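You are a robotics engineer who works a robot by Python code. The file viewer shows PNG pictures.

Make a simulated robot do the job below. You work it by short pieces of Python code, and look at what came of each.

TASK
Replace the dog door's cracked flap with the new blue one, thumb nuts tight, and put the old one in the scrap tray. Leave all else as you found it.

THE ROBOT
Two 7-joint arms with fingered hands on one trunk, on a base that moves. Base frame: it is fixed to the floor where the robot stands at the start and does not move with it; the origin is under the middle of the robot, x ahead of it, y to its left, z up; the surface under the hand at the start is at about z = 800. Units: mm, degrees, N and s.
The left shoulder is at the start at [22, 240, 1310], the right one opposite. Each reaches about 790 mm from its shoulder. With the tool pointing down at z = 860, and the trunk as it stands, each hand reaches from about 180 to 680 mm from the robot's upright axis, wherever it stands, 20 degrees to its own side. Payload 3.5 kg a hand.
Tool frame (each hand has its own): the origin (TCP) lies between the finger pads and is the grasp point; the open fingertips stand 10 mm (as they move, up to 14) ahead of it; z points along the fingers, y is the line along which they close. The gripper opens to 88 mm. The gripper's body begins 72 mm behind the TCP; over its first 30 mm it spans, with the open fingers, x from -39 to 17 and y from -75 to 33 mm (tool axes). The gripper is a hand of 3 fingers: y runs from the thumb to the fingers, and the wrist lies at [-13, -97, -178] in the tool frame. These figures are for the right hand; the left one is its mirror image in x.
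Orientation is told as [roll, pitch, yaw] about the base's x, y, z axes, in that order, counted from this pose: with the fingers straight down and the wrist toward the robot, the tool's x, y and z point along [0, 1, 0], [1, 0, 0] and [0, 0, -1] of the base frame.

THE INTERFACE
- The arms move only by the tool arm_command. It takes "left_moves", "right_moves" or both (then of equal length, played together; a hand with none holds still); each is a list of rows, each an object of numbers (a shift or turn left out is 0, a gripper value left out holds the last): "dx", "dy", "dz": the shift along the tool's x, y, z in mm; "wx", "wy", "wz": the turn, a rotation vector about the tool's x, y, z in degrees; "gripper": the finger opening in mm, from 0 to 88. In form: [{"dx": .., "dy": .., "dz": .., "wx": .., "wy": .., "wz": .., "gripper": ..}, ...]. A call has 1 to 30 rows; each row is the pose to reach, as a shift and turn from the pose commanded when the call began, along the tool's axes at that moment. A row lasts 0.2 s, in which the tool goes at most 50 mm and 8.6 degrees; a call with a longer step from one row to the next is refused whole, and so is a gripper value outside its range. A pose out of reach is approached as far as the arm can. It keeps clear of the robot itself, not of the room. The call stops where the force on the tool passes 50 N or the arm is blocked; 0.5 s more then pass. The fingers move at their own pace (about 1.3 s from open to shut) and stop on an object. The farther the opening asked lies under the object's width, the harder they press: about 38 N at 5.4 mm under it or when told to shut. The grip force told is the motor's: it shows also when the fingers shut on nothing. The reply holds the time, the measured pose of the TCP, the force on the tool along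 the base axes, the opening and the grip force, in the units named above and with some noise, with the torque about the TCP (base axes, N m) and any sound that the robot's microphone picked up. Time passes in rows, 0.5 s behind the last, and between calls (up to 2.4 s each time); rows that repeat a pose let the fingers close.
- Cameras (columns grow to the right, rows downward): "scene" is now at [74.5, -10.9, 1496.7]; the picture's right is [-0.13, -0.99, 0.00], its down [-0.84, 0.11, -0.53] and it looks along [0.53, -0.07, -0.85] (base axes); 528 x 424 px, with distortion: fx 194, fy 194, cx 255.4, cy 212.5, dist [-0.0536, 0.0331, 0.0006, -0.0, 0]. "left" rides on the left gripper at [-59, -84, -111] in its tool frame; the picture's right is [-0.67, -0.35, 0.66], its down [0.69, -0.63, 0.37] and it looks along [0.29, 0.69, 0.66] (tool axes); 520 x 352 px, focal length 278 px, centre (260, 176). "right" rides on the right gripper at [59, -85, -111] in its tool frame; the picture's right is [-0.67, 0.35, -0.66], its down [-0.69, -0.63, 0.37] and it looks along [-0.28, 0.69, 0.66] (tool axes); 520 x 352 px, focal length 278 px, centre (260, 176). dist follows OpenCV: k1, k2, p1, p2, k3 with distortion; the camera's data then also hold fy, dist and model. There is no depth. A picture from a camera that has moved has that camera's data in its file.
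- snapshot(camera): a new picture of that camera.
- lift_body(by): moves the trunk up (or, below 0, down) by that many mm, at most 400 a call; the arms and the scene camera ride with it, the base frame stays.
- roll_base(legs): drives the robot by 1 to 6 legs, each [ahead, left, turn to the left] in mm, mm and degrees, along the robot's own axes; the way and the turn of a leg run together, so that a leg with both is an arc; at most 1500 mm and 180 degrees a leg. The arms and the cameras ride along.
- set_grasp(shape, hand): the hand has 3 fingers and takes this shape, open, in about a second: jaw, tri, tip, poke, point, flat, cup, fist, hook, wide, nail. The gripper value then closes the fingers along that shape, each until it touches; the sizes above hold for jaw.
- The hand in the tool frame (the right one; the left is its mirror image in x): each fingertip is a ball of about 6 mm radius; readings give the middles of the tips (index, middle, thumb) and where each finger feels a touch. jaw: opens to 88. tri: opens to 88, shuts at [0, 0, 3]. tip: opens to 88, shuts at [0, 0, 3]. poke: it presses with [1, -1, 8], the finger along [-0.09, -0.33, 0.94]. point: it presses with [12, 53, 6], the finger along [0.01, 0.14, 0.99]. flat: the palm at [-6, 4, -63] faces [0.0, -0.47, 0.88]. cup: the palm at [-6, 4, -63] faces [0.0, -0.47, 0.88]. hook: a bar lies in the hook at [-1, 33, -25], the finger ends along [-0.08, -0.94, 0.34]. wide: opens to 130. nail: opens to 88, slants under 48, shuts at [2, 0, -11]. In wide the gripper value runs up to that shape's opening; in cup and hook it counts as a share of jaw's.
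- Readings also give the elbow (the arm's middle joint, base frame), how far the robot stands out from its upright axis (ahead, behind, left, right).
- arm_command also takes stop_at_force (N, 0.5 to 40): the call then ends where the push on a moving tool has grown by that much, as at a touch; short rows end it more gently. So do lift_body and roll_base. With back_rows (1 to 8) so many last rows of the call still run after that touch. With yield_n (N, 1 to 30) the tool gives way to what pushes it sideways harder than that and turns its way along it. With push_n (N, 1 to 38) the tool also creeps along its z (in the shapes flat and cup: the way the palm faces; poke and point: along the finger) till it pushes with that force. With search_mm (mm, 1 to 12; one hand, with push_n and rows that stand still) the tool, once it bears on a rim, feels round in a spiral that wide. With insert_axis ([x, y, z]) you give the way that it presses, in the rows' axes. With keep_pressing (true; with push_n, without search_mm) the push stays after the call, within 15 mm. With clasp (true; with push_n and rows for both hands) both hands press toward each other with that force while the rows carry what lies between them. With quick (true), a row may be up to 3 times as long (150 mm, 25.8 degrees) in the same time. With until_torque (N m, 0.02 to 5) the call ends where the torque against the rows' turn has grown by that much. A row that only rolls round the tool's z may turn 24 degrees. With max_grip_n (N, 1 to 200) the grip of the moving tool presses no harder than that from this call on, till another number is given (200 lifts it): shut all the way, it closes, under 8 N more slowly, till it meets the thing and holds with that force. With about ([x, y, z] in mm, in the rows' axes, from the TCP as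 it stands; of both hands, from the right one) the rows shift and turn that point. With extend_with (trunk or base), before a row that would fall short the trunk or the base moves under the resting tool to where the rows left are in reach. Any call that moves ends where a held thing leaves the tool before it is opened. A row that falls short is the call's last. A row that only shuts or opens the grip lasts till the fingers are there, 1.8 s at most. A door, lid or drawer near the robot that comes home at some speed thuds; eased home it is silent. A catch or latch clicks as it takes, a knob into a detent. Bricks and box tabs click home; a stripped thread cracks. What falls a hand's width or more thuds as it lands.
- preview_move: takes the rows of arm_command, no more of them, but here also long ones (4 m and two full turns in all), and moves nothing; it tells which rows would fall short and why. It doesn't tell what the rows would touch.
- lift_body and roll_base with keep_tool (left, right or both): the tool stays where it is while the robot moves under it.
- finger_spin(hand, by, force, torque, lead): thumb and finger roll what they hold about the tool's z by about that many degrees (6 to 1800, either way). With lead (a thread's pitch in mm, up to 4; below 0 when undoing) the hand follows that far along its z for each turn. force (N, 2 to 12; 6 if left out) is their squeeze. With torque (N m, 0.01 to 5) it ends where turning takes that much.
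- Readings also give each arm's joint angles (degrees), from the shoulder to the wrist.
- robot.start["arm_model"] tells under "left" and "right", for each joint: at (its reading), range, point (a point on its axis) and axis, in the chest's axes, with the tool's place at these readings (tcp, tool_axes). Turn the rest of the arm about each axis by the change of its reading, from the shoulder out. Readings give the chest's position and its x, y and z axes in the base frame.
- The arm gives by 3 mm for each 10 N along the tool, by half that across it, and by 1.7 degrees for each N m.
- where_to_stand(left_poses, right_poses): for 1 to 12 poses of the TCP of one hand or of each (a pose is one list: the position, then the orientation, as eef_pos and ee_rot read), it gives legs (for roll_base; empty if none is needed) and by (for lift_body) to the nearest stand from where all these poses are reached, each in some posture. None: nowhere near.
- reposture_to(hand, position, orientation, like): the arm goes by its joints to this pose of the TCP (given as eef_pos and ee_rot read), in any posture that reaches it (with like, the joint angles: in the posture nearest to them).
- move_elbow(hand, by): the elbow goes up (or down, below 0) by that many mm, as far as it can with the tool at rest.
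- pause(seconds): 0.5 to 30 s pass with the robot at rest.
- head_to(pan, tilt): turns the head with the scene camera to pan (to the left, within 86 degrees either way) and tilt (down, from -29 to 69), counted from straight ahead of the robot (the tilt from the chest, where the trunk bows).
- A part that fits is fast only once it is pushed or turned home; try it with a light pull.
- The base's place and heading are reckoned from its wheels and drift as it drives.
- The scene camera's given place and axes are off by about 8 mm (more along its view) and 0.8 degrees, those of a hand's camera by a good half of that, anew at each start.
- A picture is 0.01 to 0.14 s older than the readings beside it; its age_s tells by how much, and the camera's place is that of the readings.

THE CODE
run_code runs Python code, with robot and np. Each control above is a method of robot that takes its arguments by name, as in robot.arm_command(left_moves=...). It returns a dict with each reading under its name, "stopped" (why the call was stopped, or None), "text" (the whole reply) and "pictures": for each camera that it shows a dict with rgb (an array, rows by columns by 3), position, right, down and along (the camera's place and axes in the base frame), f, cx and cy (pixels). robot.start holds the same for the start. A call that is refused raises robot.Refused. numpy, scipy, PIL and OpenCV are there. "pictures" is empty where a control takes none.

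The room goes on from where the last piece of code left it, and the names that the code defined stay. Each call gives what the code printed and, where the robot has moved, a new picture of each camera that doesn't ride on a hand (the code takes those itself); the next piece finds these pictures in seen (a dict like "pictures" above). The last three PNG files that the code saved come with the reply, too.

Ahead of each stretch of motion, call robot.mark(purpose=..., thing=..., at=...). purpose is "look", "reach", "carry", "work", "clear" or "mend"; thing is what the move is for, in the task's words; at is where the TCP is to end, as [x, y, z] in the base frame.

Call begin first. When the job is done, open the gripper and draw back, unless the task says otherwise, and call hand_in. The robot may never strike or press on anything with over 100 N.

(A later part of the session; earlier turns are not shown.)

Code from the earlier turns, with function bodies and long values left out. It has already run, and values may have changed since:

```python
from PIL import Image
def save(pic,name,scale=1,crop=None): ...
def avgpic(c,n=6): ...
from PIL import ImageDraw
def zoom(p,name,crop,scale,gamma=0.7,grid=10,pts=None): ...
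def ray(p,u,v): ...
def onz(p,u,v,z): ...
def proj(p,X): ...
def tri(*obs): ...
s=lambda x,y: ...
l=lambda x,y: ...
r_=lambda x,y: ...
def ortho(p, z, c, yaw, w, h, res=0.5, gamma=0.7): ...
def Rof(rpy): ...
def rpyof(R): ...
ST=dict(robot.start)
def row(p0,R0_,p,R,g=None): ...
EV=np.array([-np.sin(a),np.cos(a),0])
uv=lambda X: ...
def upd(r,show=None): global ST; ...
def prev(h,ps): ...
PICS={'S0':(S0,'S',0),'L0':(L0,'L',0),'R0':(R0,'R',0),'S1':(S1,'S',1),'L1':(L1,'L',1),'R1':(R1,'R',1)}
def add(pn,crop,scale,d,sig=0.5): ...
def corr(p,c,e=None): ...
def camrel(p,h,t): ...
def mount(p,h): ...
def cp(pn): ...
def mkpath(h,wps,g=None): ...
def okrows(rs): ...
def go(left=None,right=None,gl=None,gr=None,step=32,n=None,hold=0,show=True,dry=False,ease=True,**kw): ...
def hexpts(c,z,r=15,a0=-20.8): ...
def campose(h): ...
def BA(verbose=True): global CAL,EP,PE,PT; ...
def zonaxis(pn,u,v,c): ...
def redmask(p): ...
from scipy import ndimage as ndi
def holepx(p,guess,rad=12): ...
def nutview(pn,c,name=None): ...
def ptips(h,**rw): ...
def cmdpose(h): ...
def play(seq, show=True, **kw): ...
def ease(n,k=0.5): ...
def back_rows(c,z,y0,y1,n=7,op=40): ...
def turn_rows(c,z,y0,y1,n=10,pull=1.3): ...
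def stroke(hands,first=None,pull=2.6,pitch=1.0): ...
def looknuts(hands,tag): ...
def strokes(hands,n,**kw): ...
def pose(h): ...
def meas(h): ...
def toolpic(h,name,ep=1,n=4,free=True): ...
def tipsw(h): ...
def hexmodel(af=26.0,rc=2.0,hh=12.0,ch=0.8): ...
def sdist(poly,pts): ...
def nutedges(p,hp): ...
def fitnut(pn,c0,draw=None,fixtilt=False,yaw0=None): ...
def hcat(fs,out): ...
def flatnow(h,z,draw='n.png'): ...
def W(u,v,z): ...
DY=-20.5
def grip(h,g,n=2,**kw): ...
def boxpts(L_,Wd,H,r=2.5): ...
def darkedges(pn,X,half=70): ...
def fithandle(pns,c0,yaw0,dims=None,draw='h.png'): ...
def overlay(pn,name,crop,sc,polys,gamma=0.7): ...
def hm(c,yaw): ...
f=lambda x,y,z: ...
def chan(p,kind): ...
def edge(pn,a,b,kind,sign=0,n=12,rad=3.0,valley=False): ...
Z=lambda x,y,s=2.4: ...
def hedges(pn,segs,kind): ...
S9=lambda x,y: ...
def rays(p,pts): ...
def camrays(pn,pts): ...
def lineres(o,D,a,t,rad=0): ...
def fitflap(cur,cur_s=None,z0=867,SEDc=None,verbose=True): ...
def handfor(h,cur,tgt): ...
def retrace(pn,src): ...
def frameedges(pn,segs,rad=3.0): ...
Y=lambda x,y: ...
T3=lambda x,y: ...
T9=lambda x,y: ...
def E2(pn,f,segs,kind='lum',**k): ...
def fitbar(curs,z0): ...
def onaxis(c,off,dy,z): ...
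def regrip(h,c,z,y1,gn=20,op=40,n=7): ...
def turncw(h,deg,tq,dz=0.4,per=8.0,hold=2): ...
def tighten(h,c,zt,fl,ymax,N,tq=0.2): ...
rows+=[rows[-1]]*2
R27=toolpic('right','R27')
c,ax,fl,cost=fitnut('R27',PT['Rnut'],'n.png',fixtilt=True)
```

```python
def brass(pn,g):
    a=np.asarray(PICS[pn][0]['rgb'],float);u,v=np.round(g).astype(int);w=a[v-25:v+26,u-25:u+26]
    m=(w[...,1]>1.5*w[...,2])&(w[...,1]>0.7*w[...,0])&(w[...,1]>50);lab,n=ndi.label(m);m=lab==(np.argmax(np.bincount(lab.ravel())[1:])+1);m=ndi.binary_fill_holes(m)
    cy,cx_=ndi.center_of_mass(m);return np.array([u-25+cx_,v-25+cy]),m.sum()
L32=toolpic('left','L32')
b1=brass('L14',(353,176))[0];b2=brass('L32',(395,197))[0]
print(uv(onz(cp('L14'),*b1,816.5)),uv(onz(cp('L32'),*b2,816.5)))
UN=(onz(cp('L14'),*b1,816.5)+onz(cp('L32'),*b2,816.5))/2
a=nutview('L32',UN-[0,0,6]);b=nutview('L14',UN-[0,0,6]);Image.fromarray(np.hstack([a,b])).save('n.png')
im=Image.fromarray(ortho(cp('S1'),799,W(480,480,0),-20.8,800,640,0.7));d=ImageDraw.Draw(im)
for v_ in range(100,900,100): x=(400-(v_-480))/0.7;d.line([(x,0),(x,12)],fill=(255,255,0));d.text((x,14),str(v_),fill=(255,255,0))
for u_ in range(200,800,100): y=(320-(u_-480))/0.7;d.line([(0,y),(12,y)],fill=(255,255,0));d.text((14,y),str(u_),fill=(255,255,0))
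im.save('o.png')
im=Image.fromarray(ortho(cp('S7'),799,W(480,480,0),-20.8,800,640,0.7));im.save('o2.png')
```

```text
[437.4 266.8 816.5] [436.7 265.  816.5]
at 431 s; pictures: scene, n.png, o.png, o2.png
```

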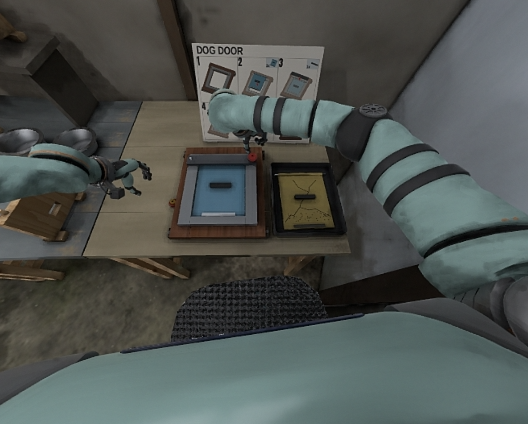

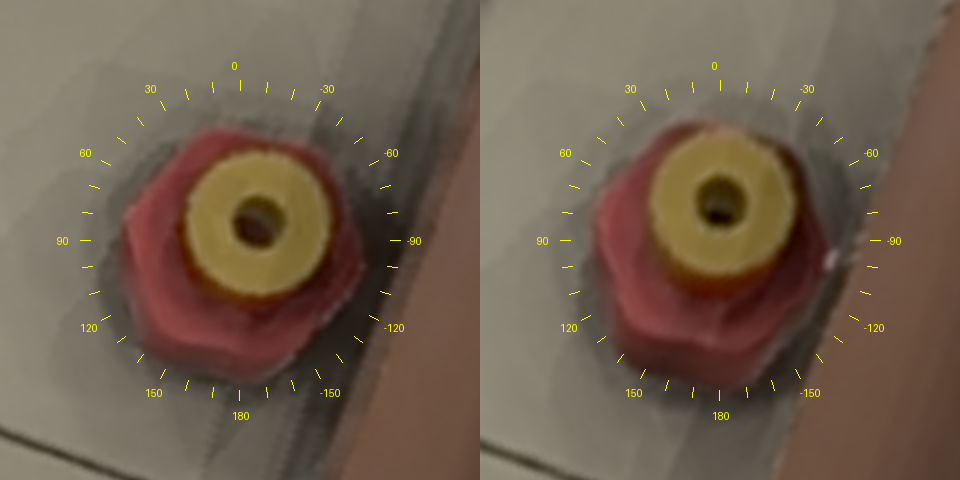

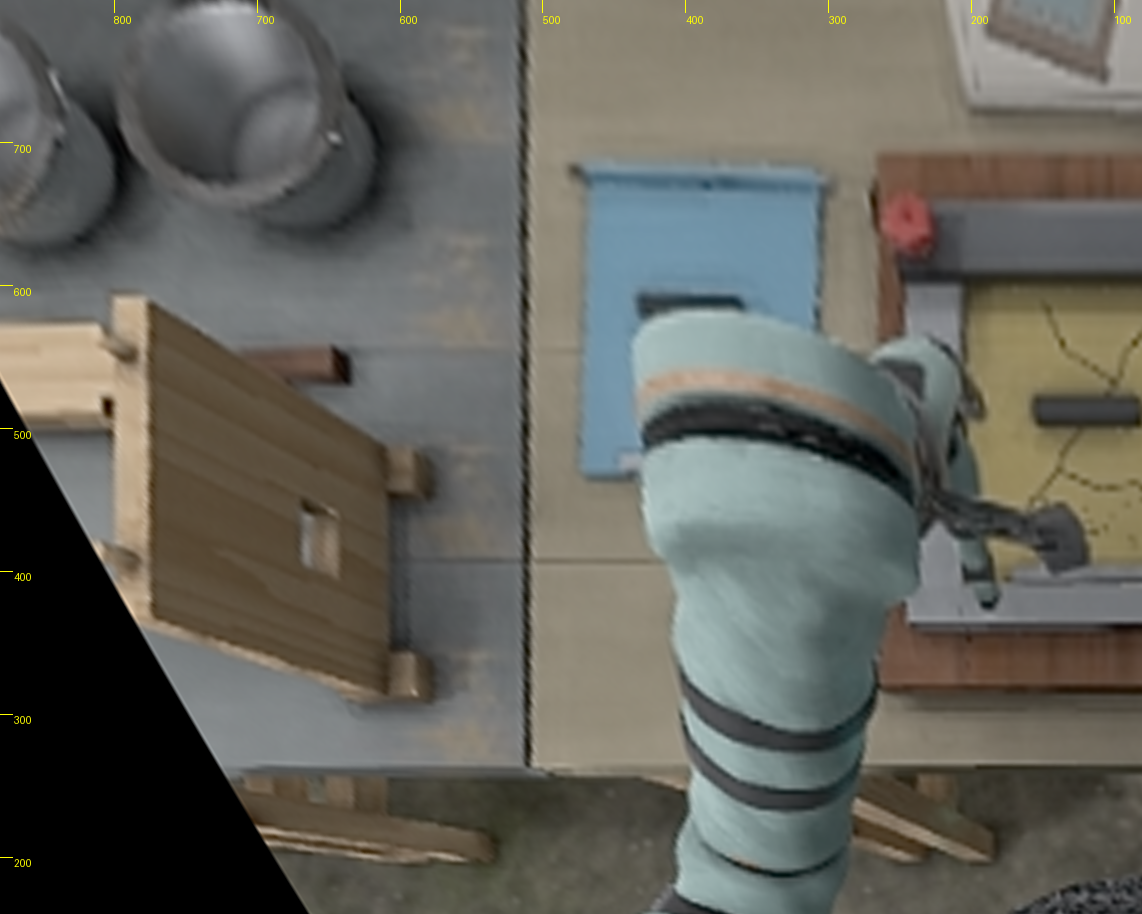

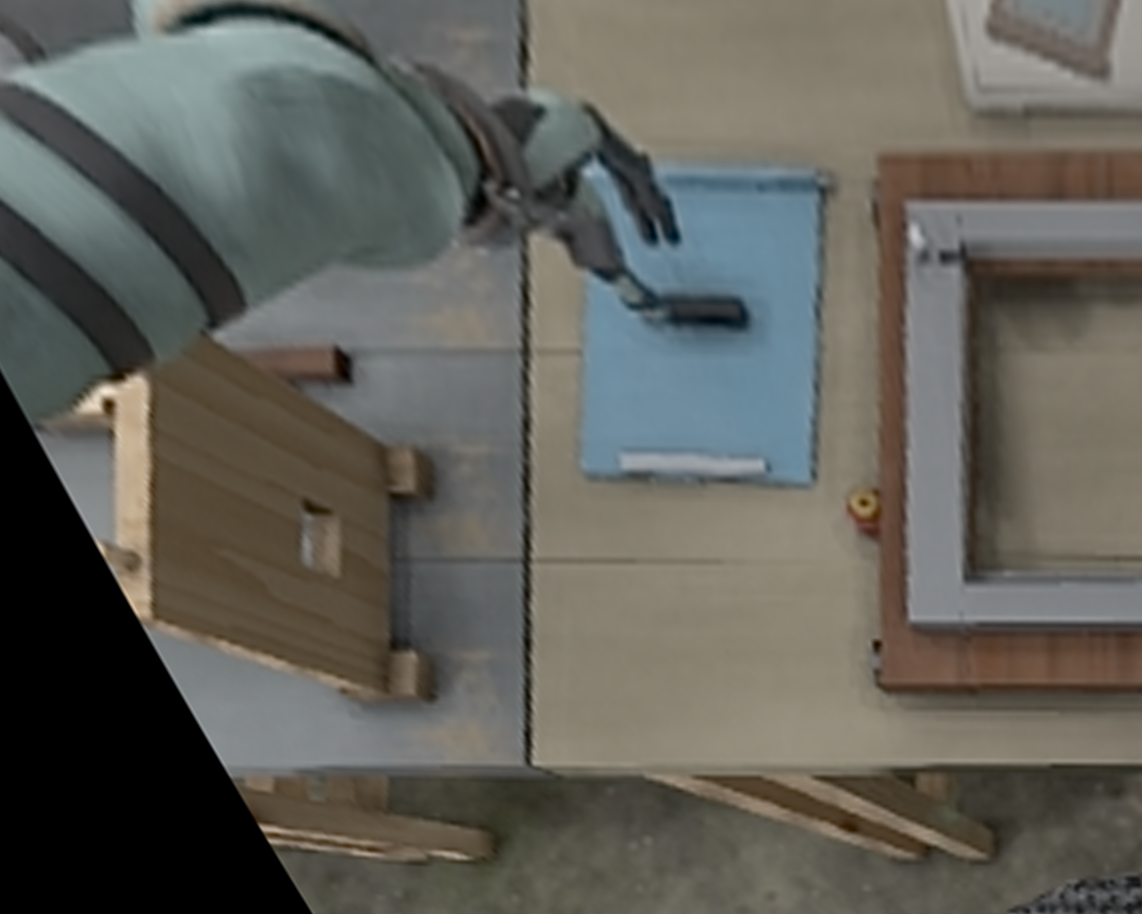

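```python
def TP(P_,roll,yaw):
    R_=Rof([roll,0,yaw]);return [*(np.array(P_,float)-R_@[0,0,2.7]),roll,0,yaw]
UP=np.array([UN[0],UN[1],806.]);FY=-13;Q1=W(338,385,0)
def at(q,z): return np.array([q[0],q[1],z])
back=lambda P_,roll,yaw,d: np.array(P_)-Rof([roll,0,yaw])@[0,0,d]
seq=[TP(back(UP,-52,FY,45)+[0,0,10],-52,FY),TP(UP,-52,FY),TP(at(W(400,330,0),850),-20,-16),TP(at(Q1,835),38,DY),TP(at(Q1,813),38,DY),TP(at(Q1,813),-7,DY),TP(at(Q1,813),-52,DY),TP(at(Q1,835),-7,DY),TP(at(Q1,810),38,DY),TP(at(Q1,810),0,DY)]
for k in (2,5,7,10): prev('left',seq[:k])
go(right=[[*W(575,-20,945),-40],[*W(545,-90,965),15]],dry=True)
print(ST['left_joint angles'])
```

```text
left [np.float64(503.462563012129), np.float64(95.40282251195578), np.float64(807.6622859833793), -52, 0, -13] every row is in reach
left [np.float64(452.10511432784205), np.float64(238.3247150673064), np.float64(815.1276290347381), 38, 0, -20.5] every row is in reach
left [np.float64(453.43237054153286), np.float64(241.87462306439184), np.float64(814.6622859833793), -52, 0, -20.5] every row is in reach
left [np.float64(452.6872591489856), np.float64(239.8817321185152), np.float64(812.7), 0, 0, -20.5] every row is in reach
17 every row is in reach
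right fingertips at the last pose, as now bent (base frame): [[504.0, -270.0, 961.0], [477.0, -286.0, 1004.0], [450.0, -285.0, 962.0]]
[71.2, 83.5, -84.5, 119.3, 63.1, -43.7, 63.7]
at 431 s; pictures: scene
```

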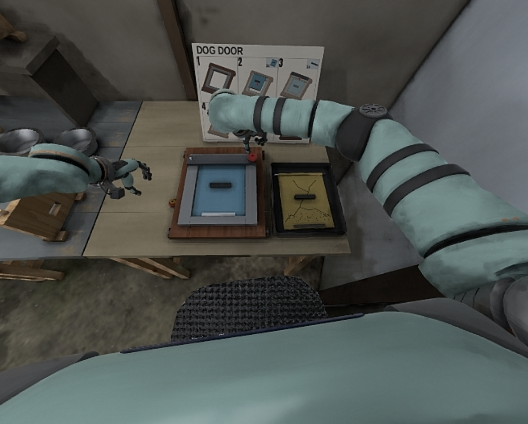

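```python
robot.mark(purpose='clear',thing='right thumb nut',at=[float(x) for x in W(545,-90,965)])
r=upd(robot.move_elbow(hand='right',by=-140));print(uv(np.array(ST['right_elbow'])))
r=go(right=[[*W(575,-20,945),-45],[*W(545,-90,965),0]],step=40);print(uv(np.array(ST['right_elbow'])))
robot.mark(purpose='mend',thing='left thumb nut, lying upside down',at=[float(x) for x in TP(UP,-52,FY)[:3]])
upd(robot.set_grasp(shape='tip',hand='left'))
r=go(left=[TP(back(UP,-52,FY,26)+[0,0,10],-52,FY)],gl=42,step=32);print(uv(np.array(ST['left_elbow'])))
L33=toolpic('left','L33');zoom(L33,'l.png',(0,0,520,352),2.4,grid=20,pts=[proj(cp('L33'),t) for t in tipsw('left')[::2]+[UN,UP]])
S16=toolpic('scene','S16');zoom(S16,'s.png',(20,130,220,270),6,grid=10)
```

```text
[ 308.9 -115.7 1007.6]
time_s: 435.6 | right_eef_pos: [476.9, -278.0, 964.8] | right_ee_rot: [-0.1, -0.1, 0.0] | right_ft_force: [0.7, -0.4, 0.1] | right_wrist_torque: [0.02, 0.0, -0.02] | right_opening: 42.4 | right_gripper_force: 0.1 | right_shape: tip | right_fingertips: [[-0.8, 27.7, 4.2], [-8.1, -3.6, -39.1], [-0.3, -29.3, 2.9]] | right joints allow a turn about the tool's z of: [80.0, -130.0] | stops so far: 2
[ 299.8 -322.4  986.5]
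time_s: 439.8 | left_eef_pos: [508.1, 115.9, 834.2] | left_ee_rot: [-52.2, 0.1, -13.0] | left_ft_force: [0.2, 0.2, 0.0] | left_wrist_torque: [0.04, 0.0, 0.0] | left_opening: 40.3 | left_gripper_force: 0.0 | left_shape: tip | left_fingertips: [[-0.4, 26.8, 1.7], [7.1, -3.5, -39.8], [0.1, -26.5, 3.3]] | left joints allow a turn about the tool's z of: [360.0, -140.0] | stops so far: 2
[ 130.6  527.  1132.2]
at 440 s; pictures: scene, l.png, s.png
```

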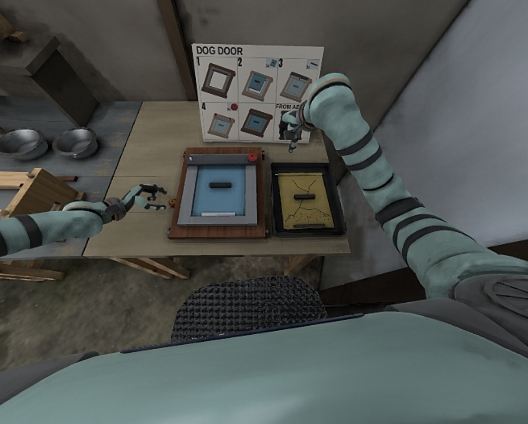

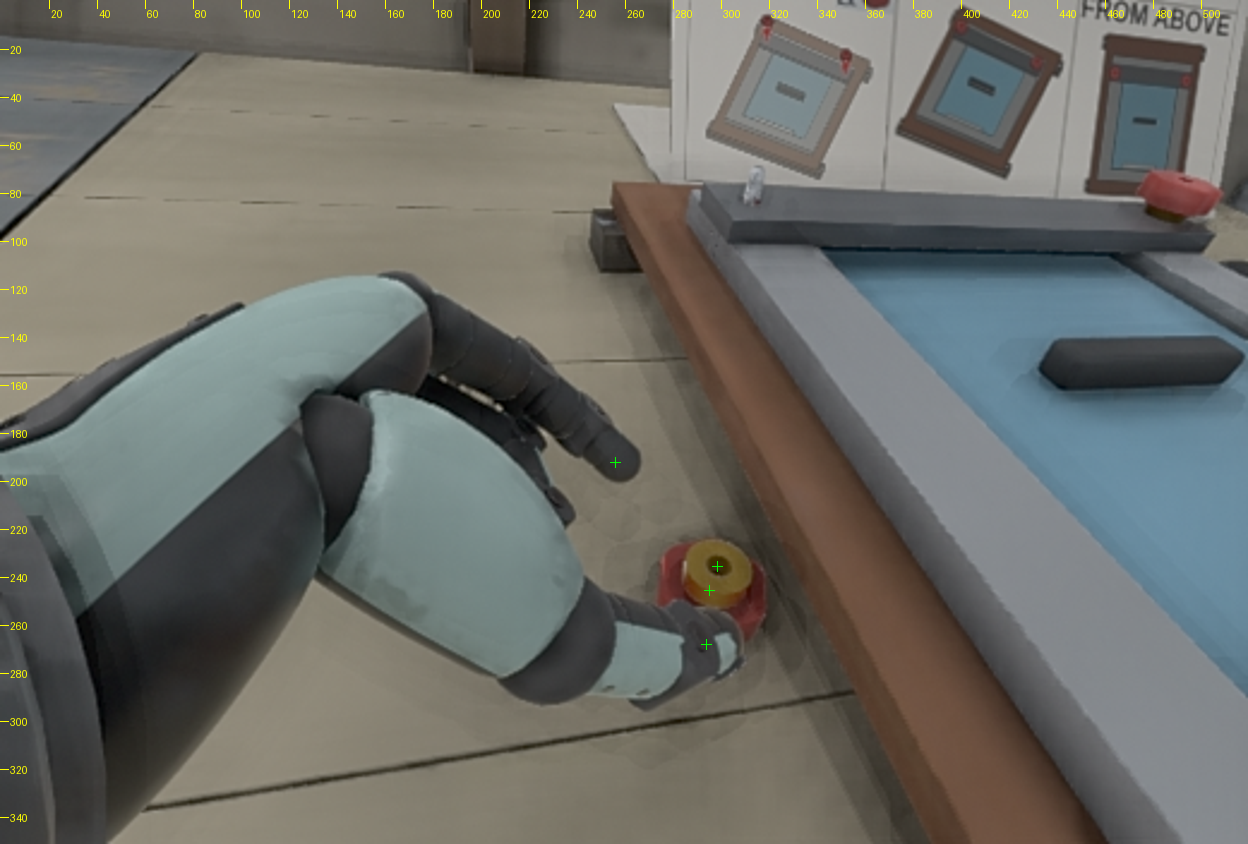

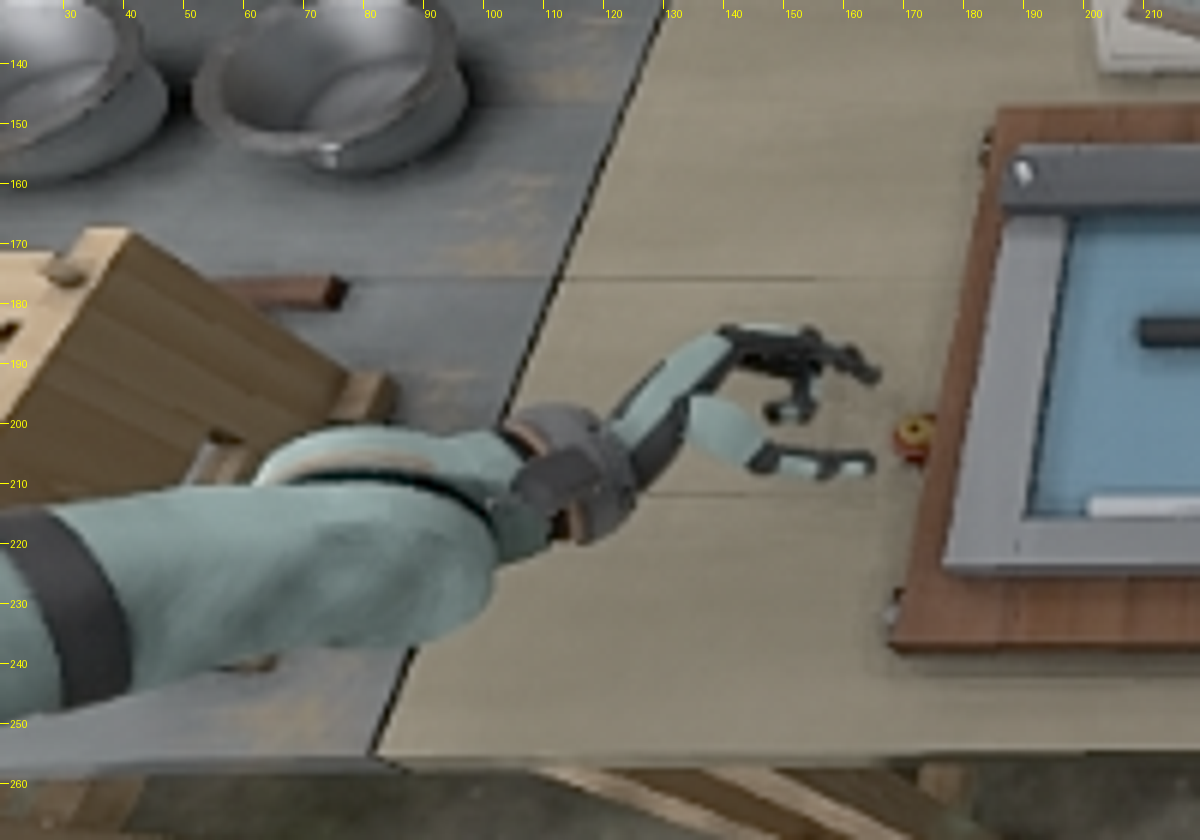

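```python
def prow(P_,roll,yaw,g=None): t=TP(P_,roll,yaw);return (np.array(t[:3]),t[3:],g)
rows=[prow(back(UP,-52,FY,d)+[0,0,e],-52,FY,38) for d,e in [(17,8),(8,6),(2,4.5),(0,3),(0,1.5),(0,0)]]
r=play({'left':rows},stop_at_force=3)
print(pose('left')[0],TP(UP,-52,FY))
L34=toolpic('left','L34');zoom(L34,'l0.png',(180,130,360,300),5,grid=20,pts=[proj(cp('L34'),t) for t in tipsw('left')[::2]+[UN,UP]])
r=grip('left',0,n=1,max_grip_n=12)
L35=toolpic('left','L35');zoom(L35,'l.png',(180,130,360,300),5,grid=20,pts=[proj(cp('L35'),t) for t in tipsw('left')[::2]+[UN,UP]])
```

```text
time_s: 441.8 | left_eef_pos: [504.1, 95.3, 809.7] | left_ee_rot: [-52.3, 0.1, -13.0] | left_ft_force: [1.4, 0.4, 1.0] | left_wrist_torque: [-0.01, 0.06, -0.01] | left_opening: 38.5 | left_gripper_force: 0.1 | left_shape: tip | left_fingertips: [[-0.1, 24.6, 3.1], [7.1, -3.5, -39.8], [-1.2, -24.8, 3.2]] | left_touch: [[4.2, 26.8, 9.4], -, [3.7, -27.5, 9.7]] | left joints allow a turn about the tool's z of: [360.0, 0.0] | stops so far: 2
[504.3  95.6 808.1] [np.float64(503.462563012129), np.float64(95.40282251195578), np.float64(807.6622859833793), -52, 0, -13]
time_s: 442.5 | left_eef_pos: [503.8, 95.4, 809.6] | left_ee_rot: [-52.2, 0.1, -13.0] | left_ft_force: [-0.4, -0.2, 1.8] | left_mean force: [0.02, 0.27, 1.83] | left_wrist_torque: [0.03, -0.03, 0.01] | left_opening: 27.9 | left_gripper_force: 0.7 | left_shape: tip | left_fingertips: [[-1.1, 19.3, 3.3], [7.1, -3.5, -39.8], [-0.3, -19.9, 3.3]] | left_touch: [[2.4, 18.8, 6.1], -, [2.8, -18.3, 6.5]] | left joints allow a turn about the tool's z of: [360.0, 0.0] | stops so far: 2
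at 442 s; pictures: scene, l0.png, l.png
```

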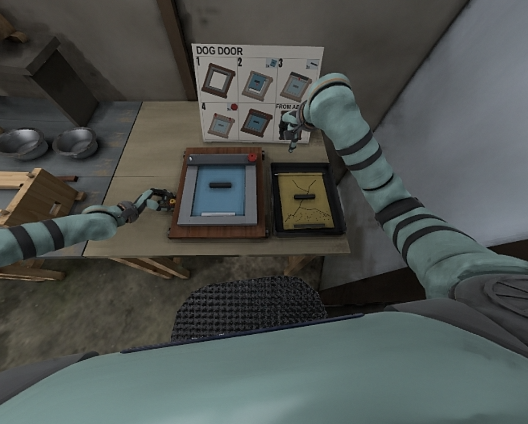

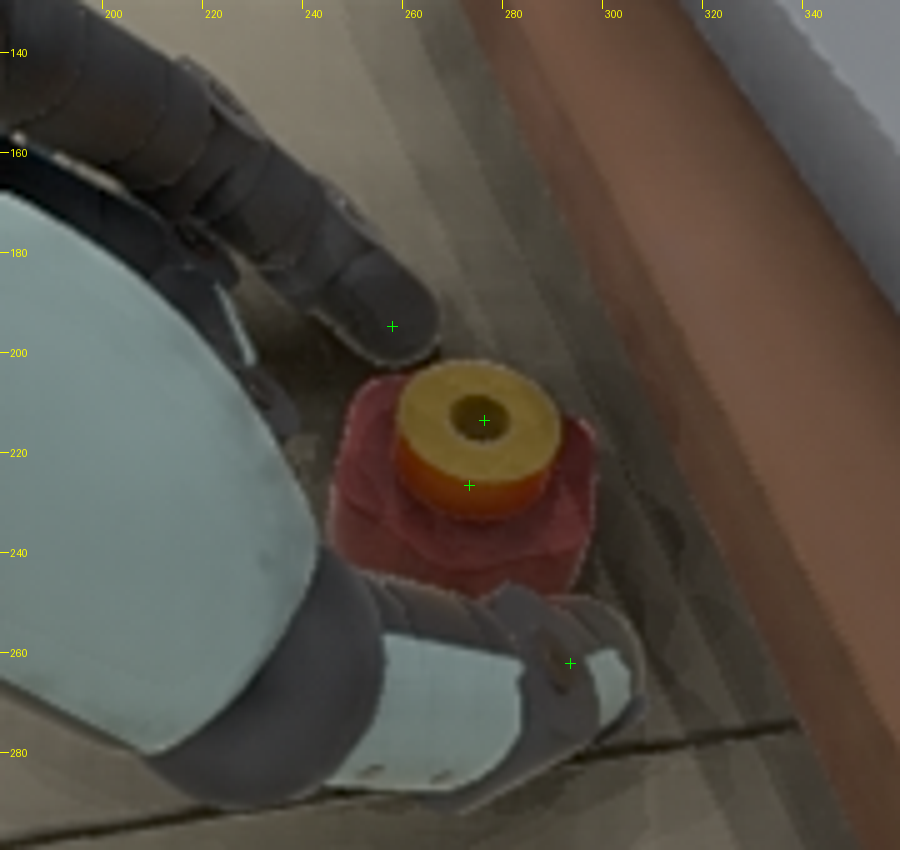

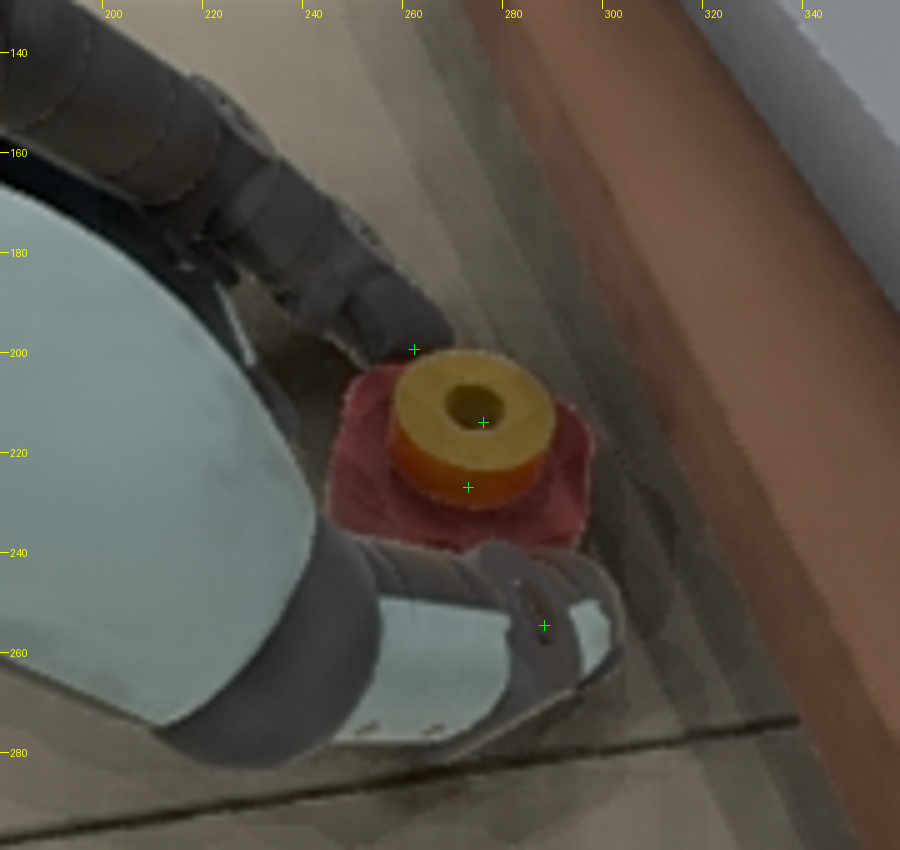

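```python
p,R_=pose('left');e=rpyof(R_)
r=play({'left':[(p+[0,0,0.6],e,0)]*3},max_grip_n=12)
L35=toolpic('left','L35');zoom(L35,'l.png',(180,130,360,300),5,grid=20,pts=[proj(cp('L35'),t) for t in tipsw('left')[::2]+[UN,UP]])
```

```text
time_s: 443.4 | left_eef_pos: [504.0, 95.5, 809.6] | left_ee_rot: [-52.2, 0.1, -13.0] | left_ft_force: [0.7, 0.0, 2.1] | left_mean force: [0.17, -0.02, 2.45] | left_wrist_torque: [-0.01, -0.04, 0.0] | left_opening: 24.1 | left_gripper_force: 12.4 | left_shape: tip | left_fingertips: [[-0.7, 19.1, 3.4], [6.3, -3.6, -46.9], [-1.0, -17.1, 2.2]] | left_touch: [[0.8, 15.9, 4.5], -, [-0.4, -13.0, 1.9]] | left joints allow a turn about the tool's z of: [360.0, 0.0] | stops so far: 2
at 443 s; pictures: scene, l.png
```

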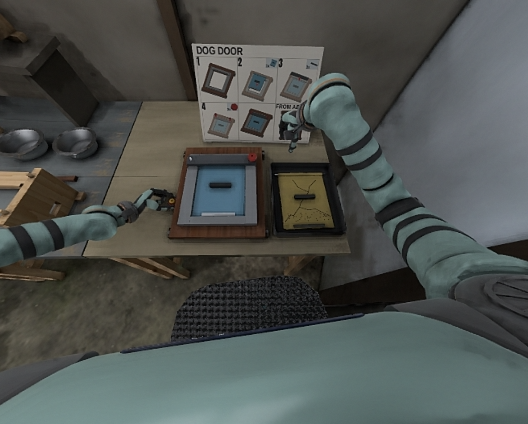

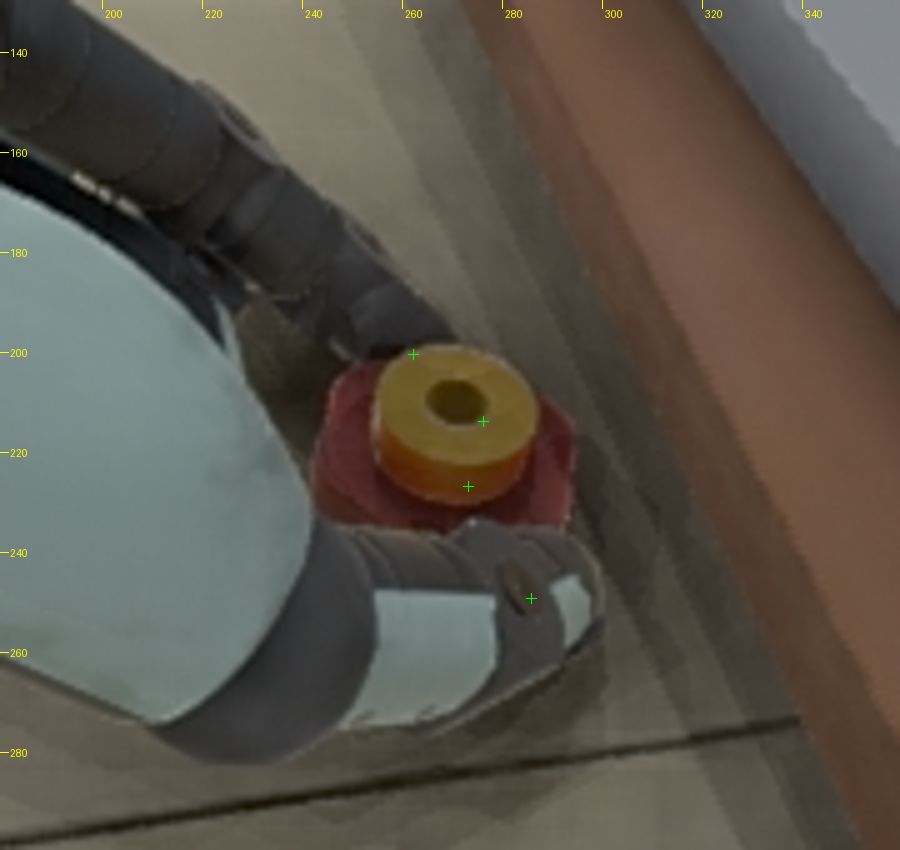

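```python
robot.mark(purpose='mend',thing='left thumb nut, turning it over',at=[float(x) for x in TP(at(Q1,813),38,DY)[:3]])
r=go(left=[TP(W(434,282,822),-50,FY),TP(W(395,340,850),-18,-16),TP(at(Q1,826),38,DY)],step=36)
print(uv(np.array(ST['left_elbow'])))
L36=toolpic('left','L36');zoom(L36,'l.png',(180,130,360,300),5,grid=20,pts=[proj(cp('L36'),t) for t in tipsw('left')[::2]])
S17=toolpic('scene','S17');zoom(S17,'s.png',(60,170,200,290),8,grid=10)
```

```text
time_s: 447.2 | left_eef_pos: [451.6, 239.6, 829.6] | left_ee_rot: [38.2, 0.0, -20.5] | left_ft_force: [-0.3, 0.5, 0.5] | left_wrist_torque: [0.0, 0.01, 0.01] | left_opening: 23.6 | left_gripper_force: 5.4 | left_shape: tip | left_fingertips: [[-0.1, 19.0, 2.6], [7.3, -1.9, -49.1], [-1.2, -17.5, 3.2]] | left_touch: [[-0.6, 14.3, 3.3], -, [-0.3, -13.3, 2.5]] | left joints allow a turn about the tool's z of: [320.0, -120.0] | stops so far: 2
[  94.5  519.7 1062. ]
at 447 s; pictures: scene, l.png, s.png
```

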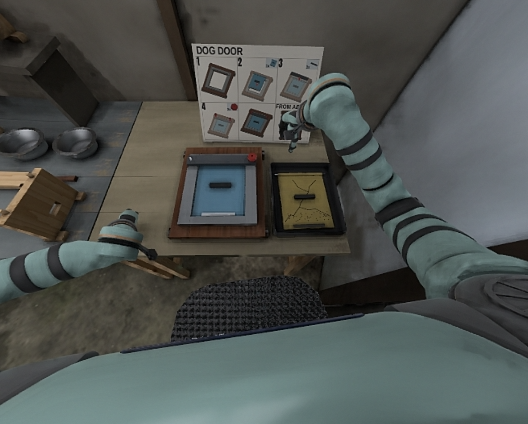

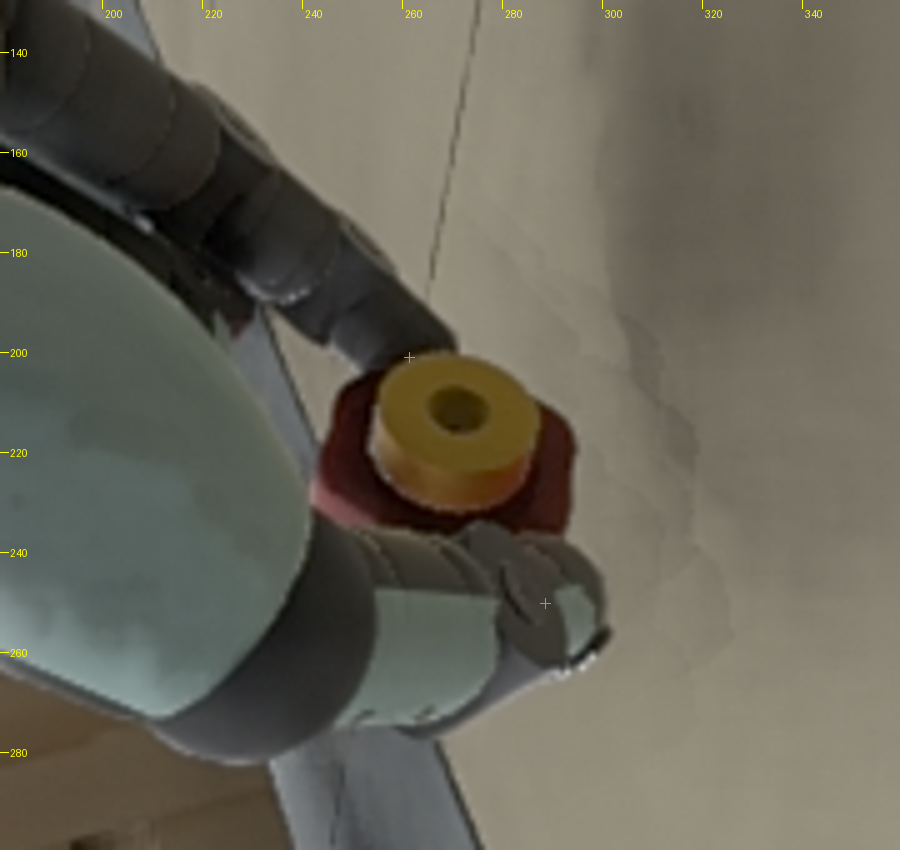

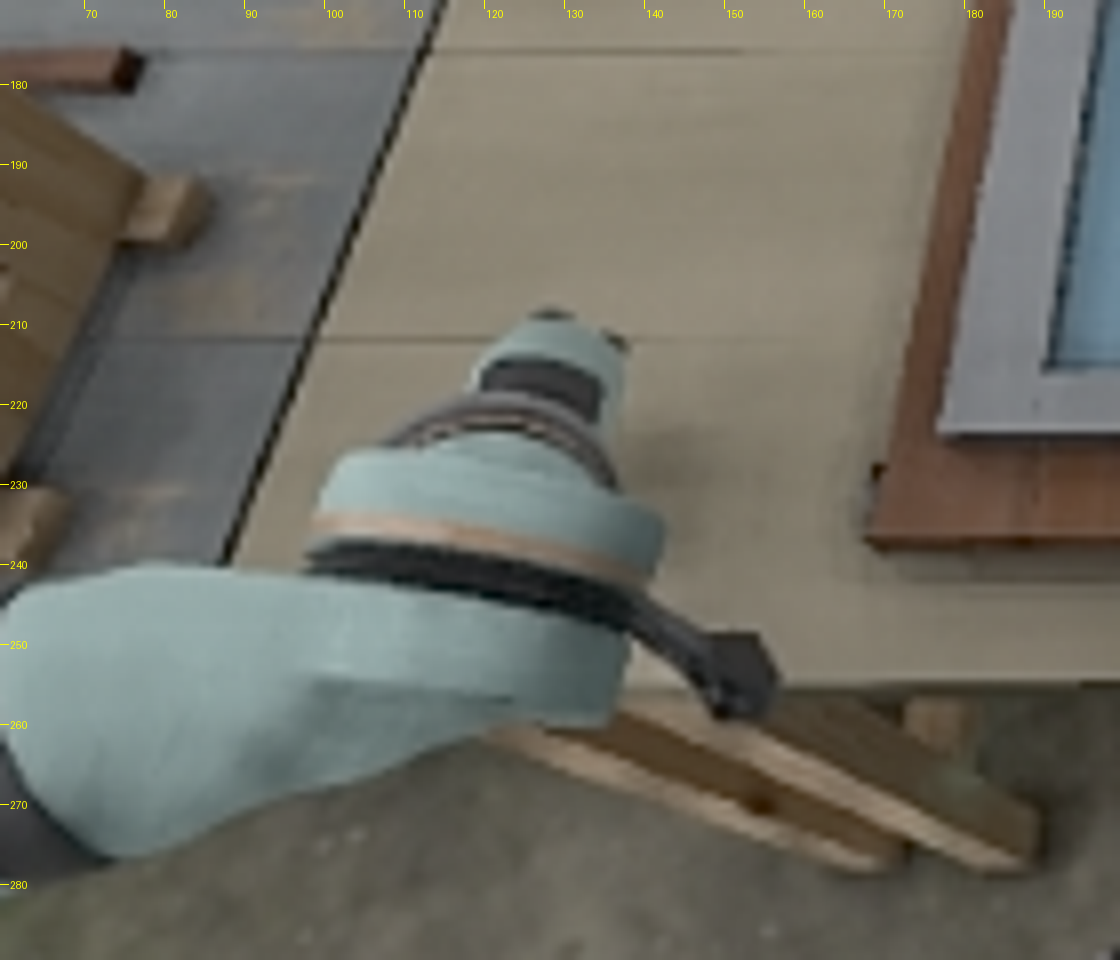

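```python
rows=[prow(at(Q1,z),38,DY) for z in [821,818,816,814.5,813,811.5,810,808.5]]
r=play({'left':rows},stop_at_force=2.5)
p,R_=pose('left');P1=p+R_@[0,0,2.7];print(P1,uv(P1))
L37=toolpic('left','L37',free=False);zoom(L37,'l0.png',(180,130,360,300),5,grid=20,pts=[proj(cp('L37'),t) for t in tipsw('left')[::2]])
```

```text
STOPPED: stopped in row 8 (left hand): the force on the tool changed by as much as was asked; the commanded pose now lies on the row's line, as far along as the tool got
time_s: 449.4 | left_eef_pos: [452.0, 238.0, 814.5] | left_ee_rot: [38.1, 0.0, -20.5] | left_ft_force: [-0.4, 0.1, 0.8] | left_wrist_torque: [0.0, 0.02, 0.02] | left_opening: 23.5 | left_gripper_force: 7.1 | left_shape: tip | left_fingertips: [[-0.6, 19.1, 3.1], [7.3, -1.9, -49.1], [-1.2, -17.5, 3.2]] | left_touch: [[-0.4, 15.5, 1.7], -, [0.9, -13.0, 0.2]] | left joints allow a turn about the tool's z of: [320.0, -120.0] | stops so far: 2 | stopped in row 8 (left hand): the force on the tool changed by as much as was asked; the commanded pose now lies on the row's line, as far along as the tool got
[452.4 240.1 811.2] [337.6 385.1 811.2]
at 449 s; pictures: scene, l0.png
```

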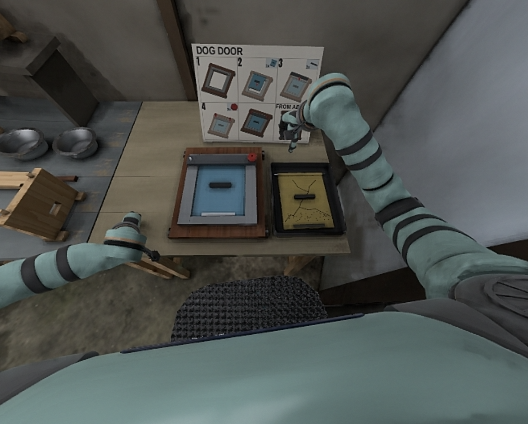

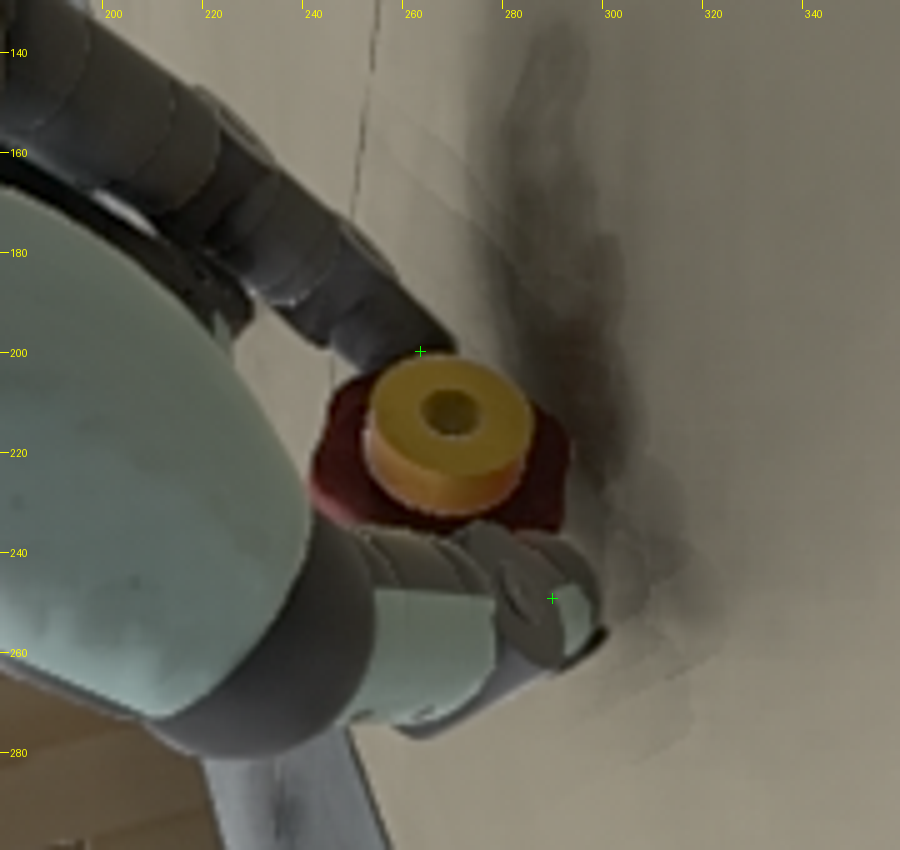

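```python
r=grip('left',31,n=1)
L38=toolpic('left','L38');zoom(L38,'l.png',(180,130,360,300),5,grid=20,pts=[proj(cp('L38'),t) for t in tipsw('left')[::2]])
```

```text
time_s: 450.7 | left_eef_pos: [452.2, 238.1, 814.3] | left_ee_rot: [38.2, 0.1, -20.5] | left_ft_force: [0.8, 0.5, -0.2] | left_mean force: [-0.23, 0.24, 0.48] | left_wrist_torque: [0.01, 0.0, 0.0] | left_opening: 30.1 | left_gripper_force: 0.1 | left_shape: tip | left_fingertips: [[0.5, 21.2, 3.1], [7.4, -2.7, -43.1], [-0.2, -21.8, 3.1]] | left joints allow a turn about the tool's z of: [320.0, -120.0] | stops so far: 2
at 451 s; pictures: scene, l.png
```

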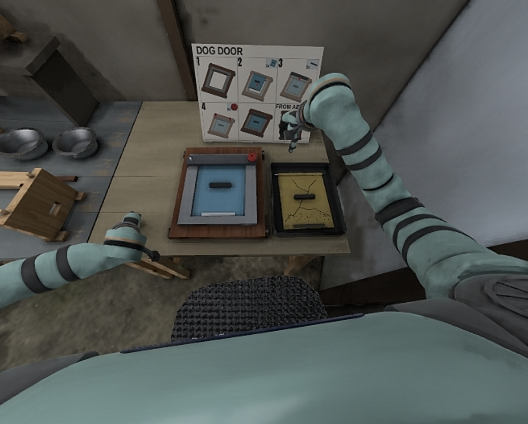

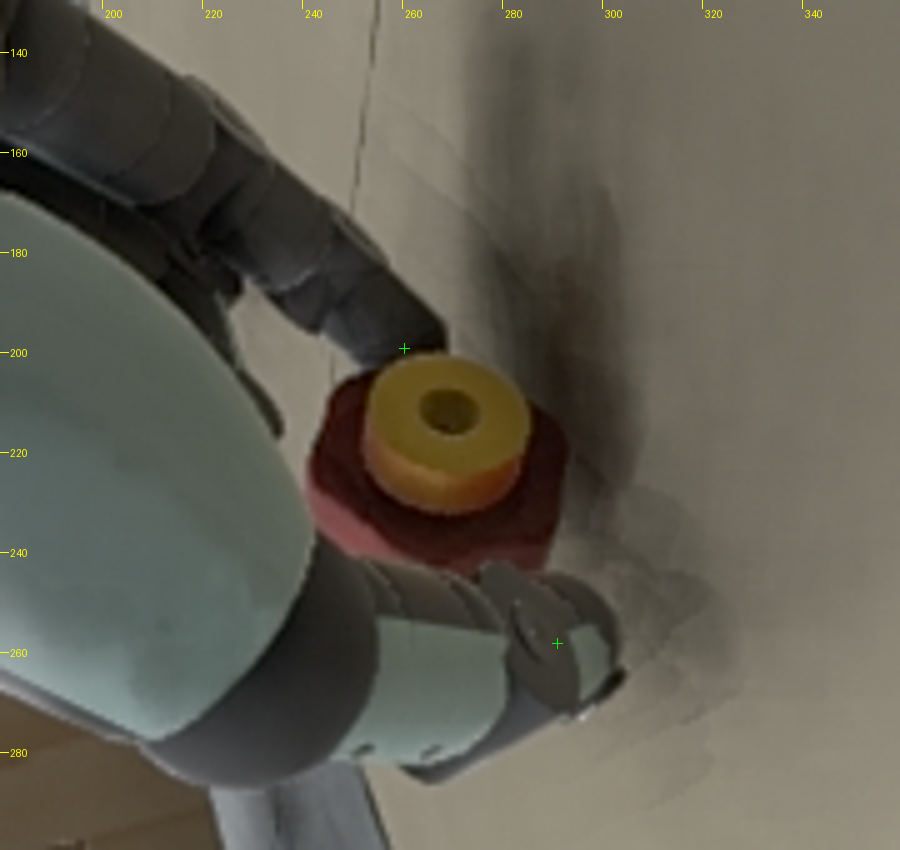

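```python
P2=W(337.6,386.0,812.8)
rows=[prow(P1+(P2-P1)*t,38-90*t,DY) for t in ease(14,0.4)]
r=play({'left':rows})
print(uv(np.array(ST['left_elbow'])))
L39=toolpic('left','L39');zoom(L39,'l.png',(180,130,360,300),5,grid=20,pts=[proj(cp('L39'),t) for t in tipsw('left')[::2]+[P2,P2+6*EV]])
S18=toolpic('scene','S18');zoom(S18,'s.png',(40,170,180,290),8,grid=10)
```

```text
time_s: 453.9 | left_eef_pos: [453.8, 243.8, 814.9] | left_ee_rot: [-52.1, -0.2, -20.6] | left_ft_force: [0.5, 0.3, 0.0] | left_wrist_torque: [0.0, -0.01, -0.01] | left_opening: 30.4 | left_gripper_force: 0.0 | left_shape: tip | left_fingertips: [[0.5, 21.2, 3.1], [7.0, -2.7, -40.2], [-0.2, -21.8, 3.1]] | left joints allow a turn about the tool's z of: [110.0, -50.0] | stops so far: 2
[ 101.7  537.3 1168.7]
at 454 s; pictures: scene, l.png, s.png
```

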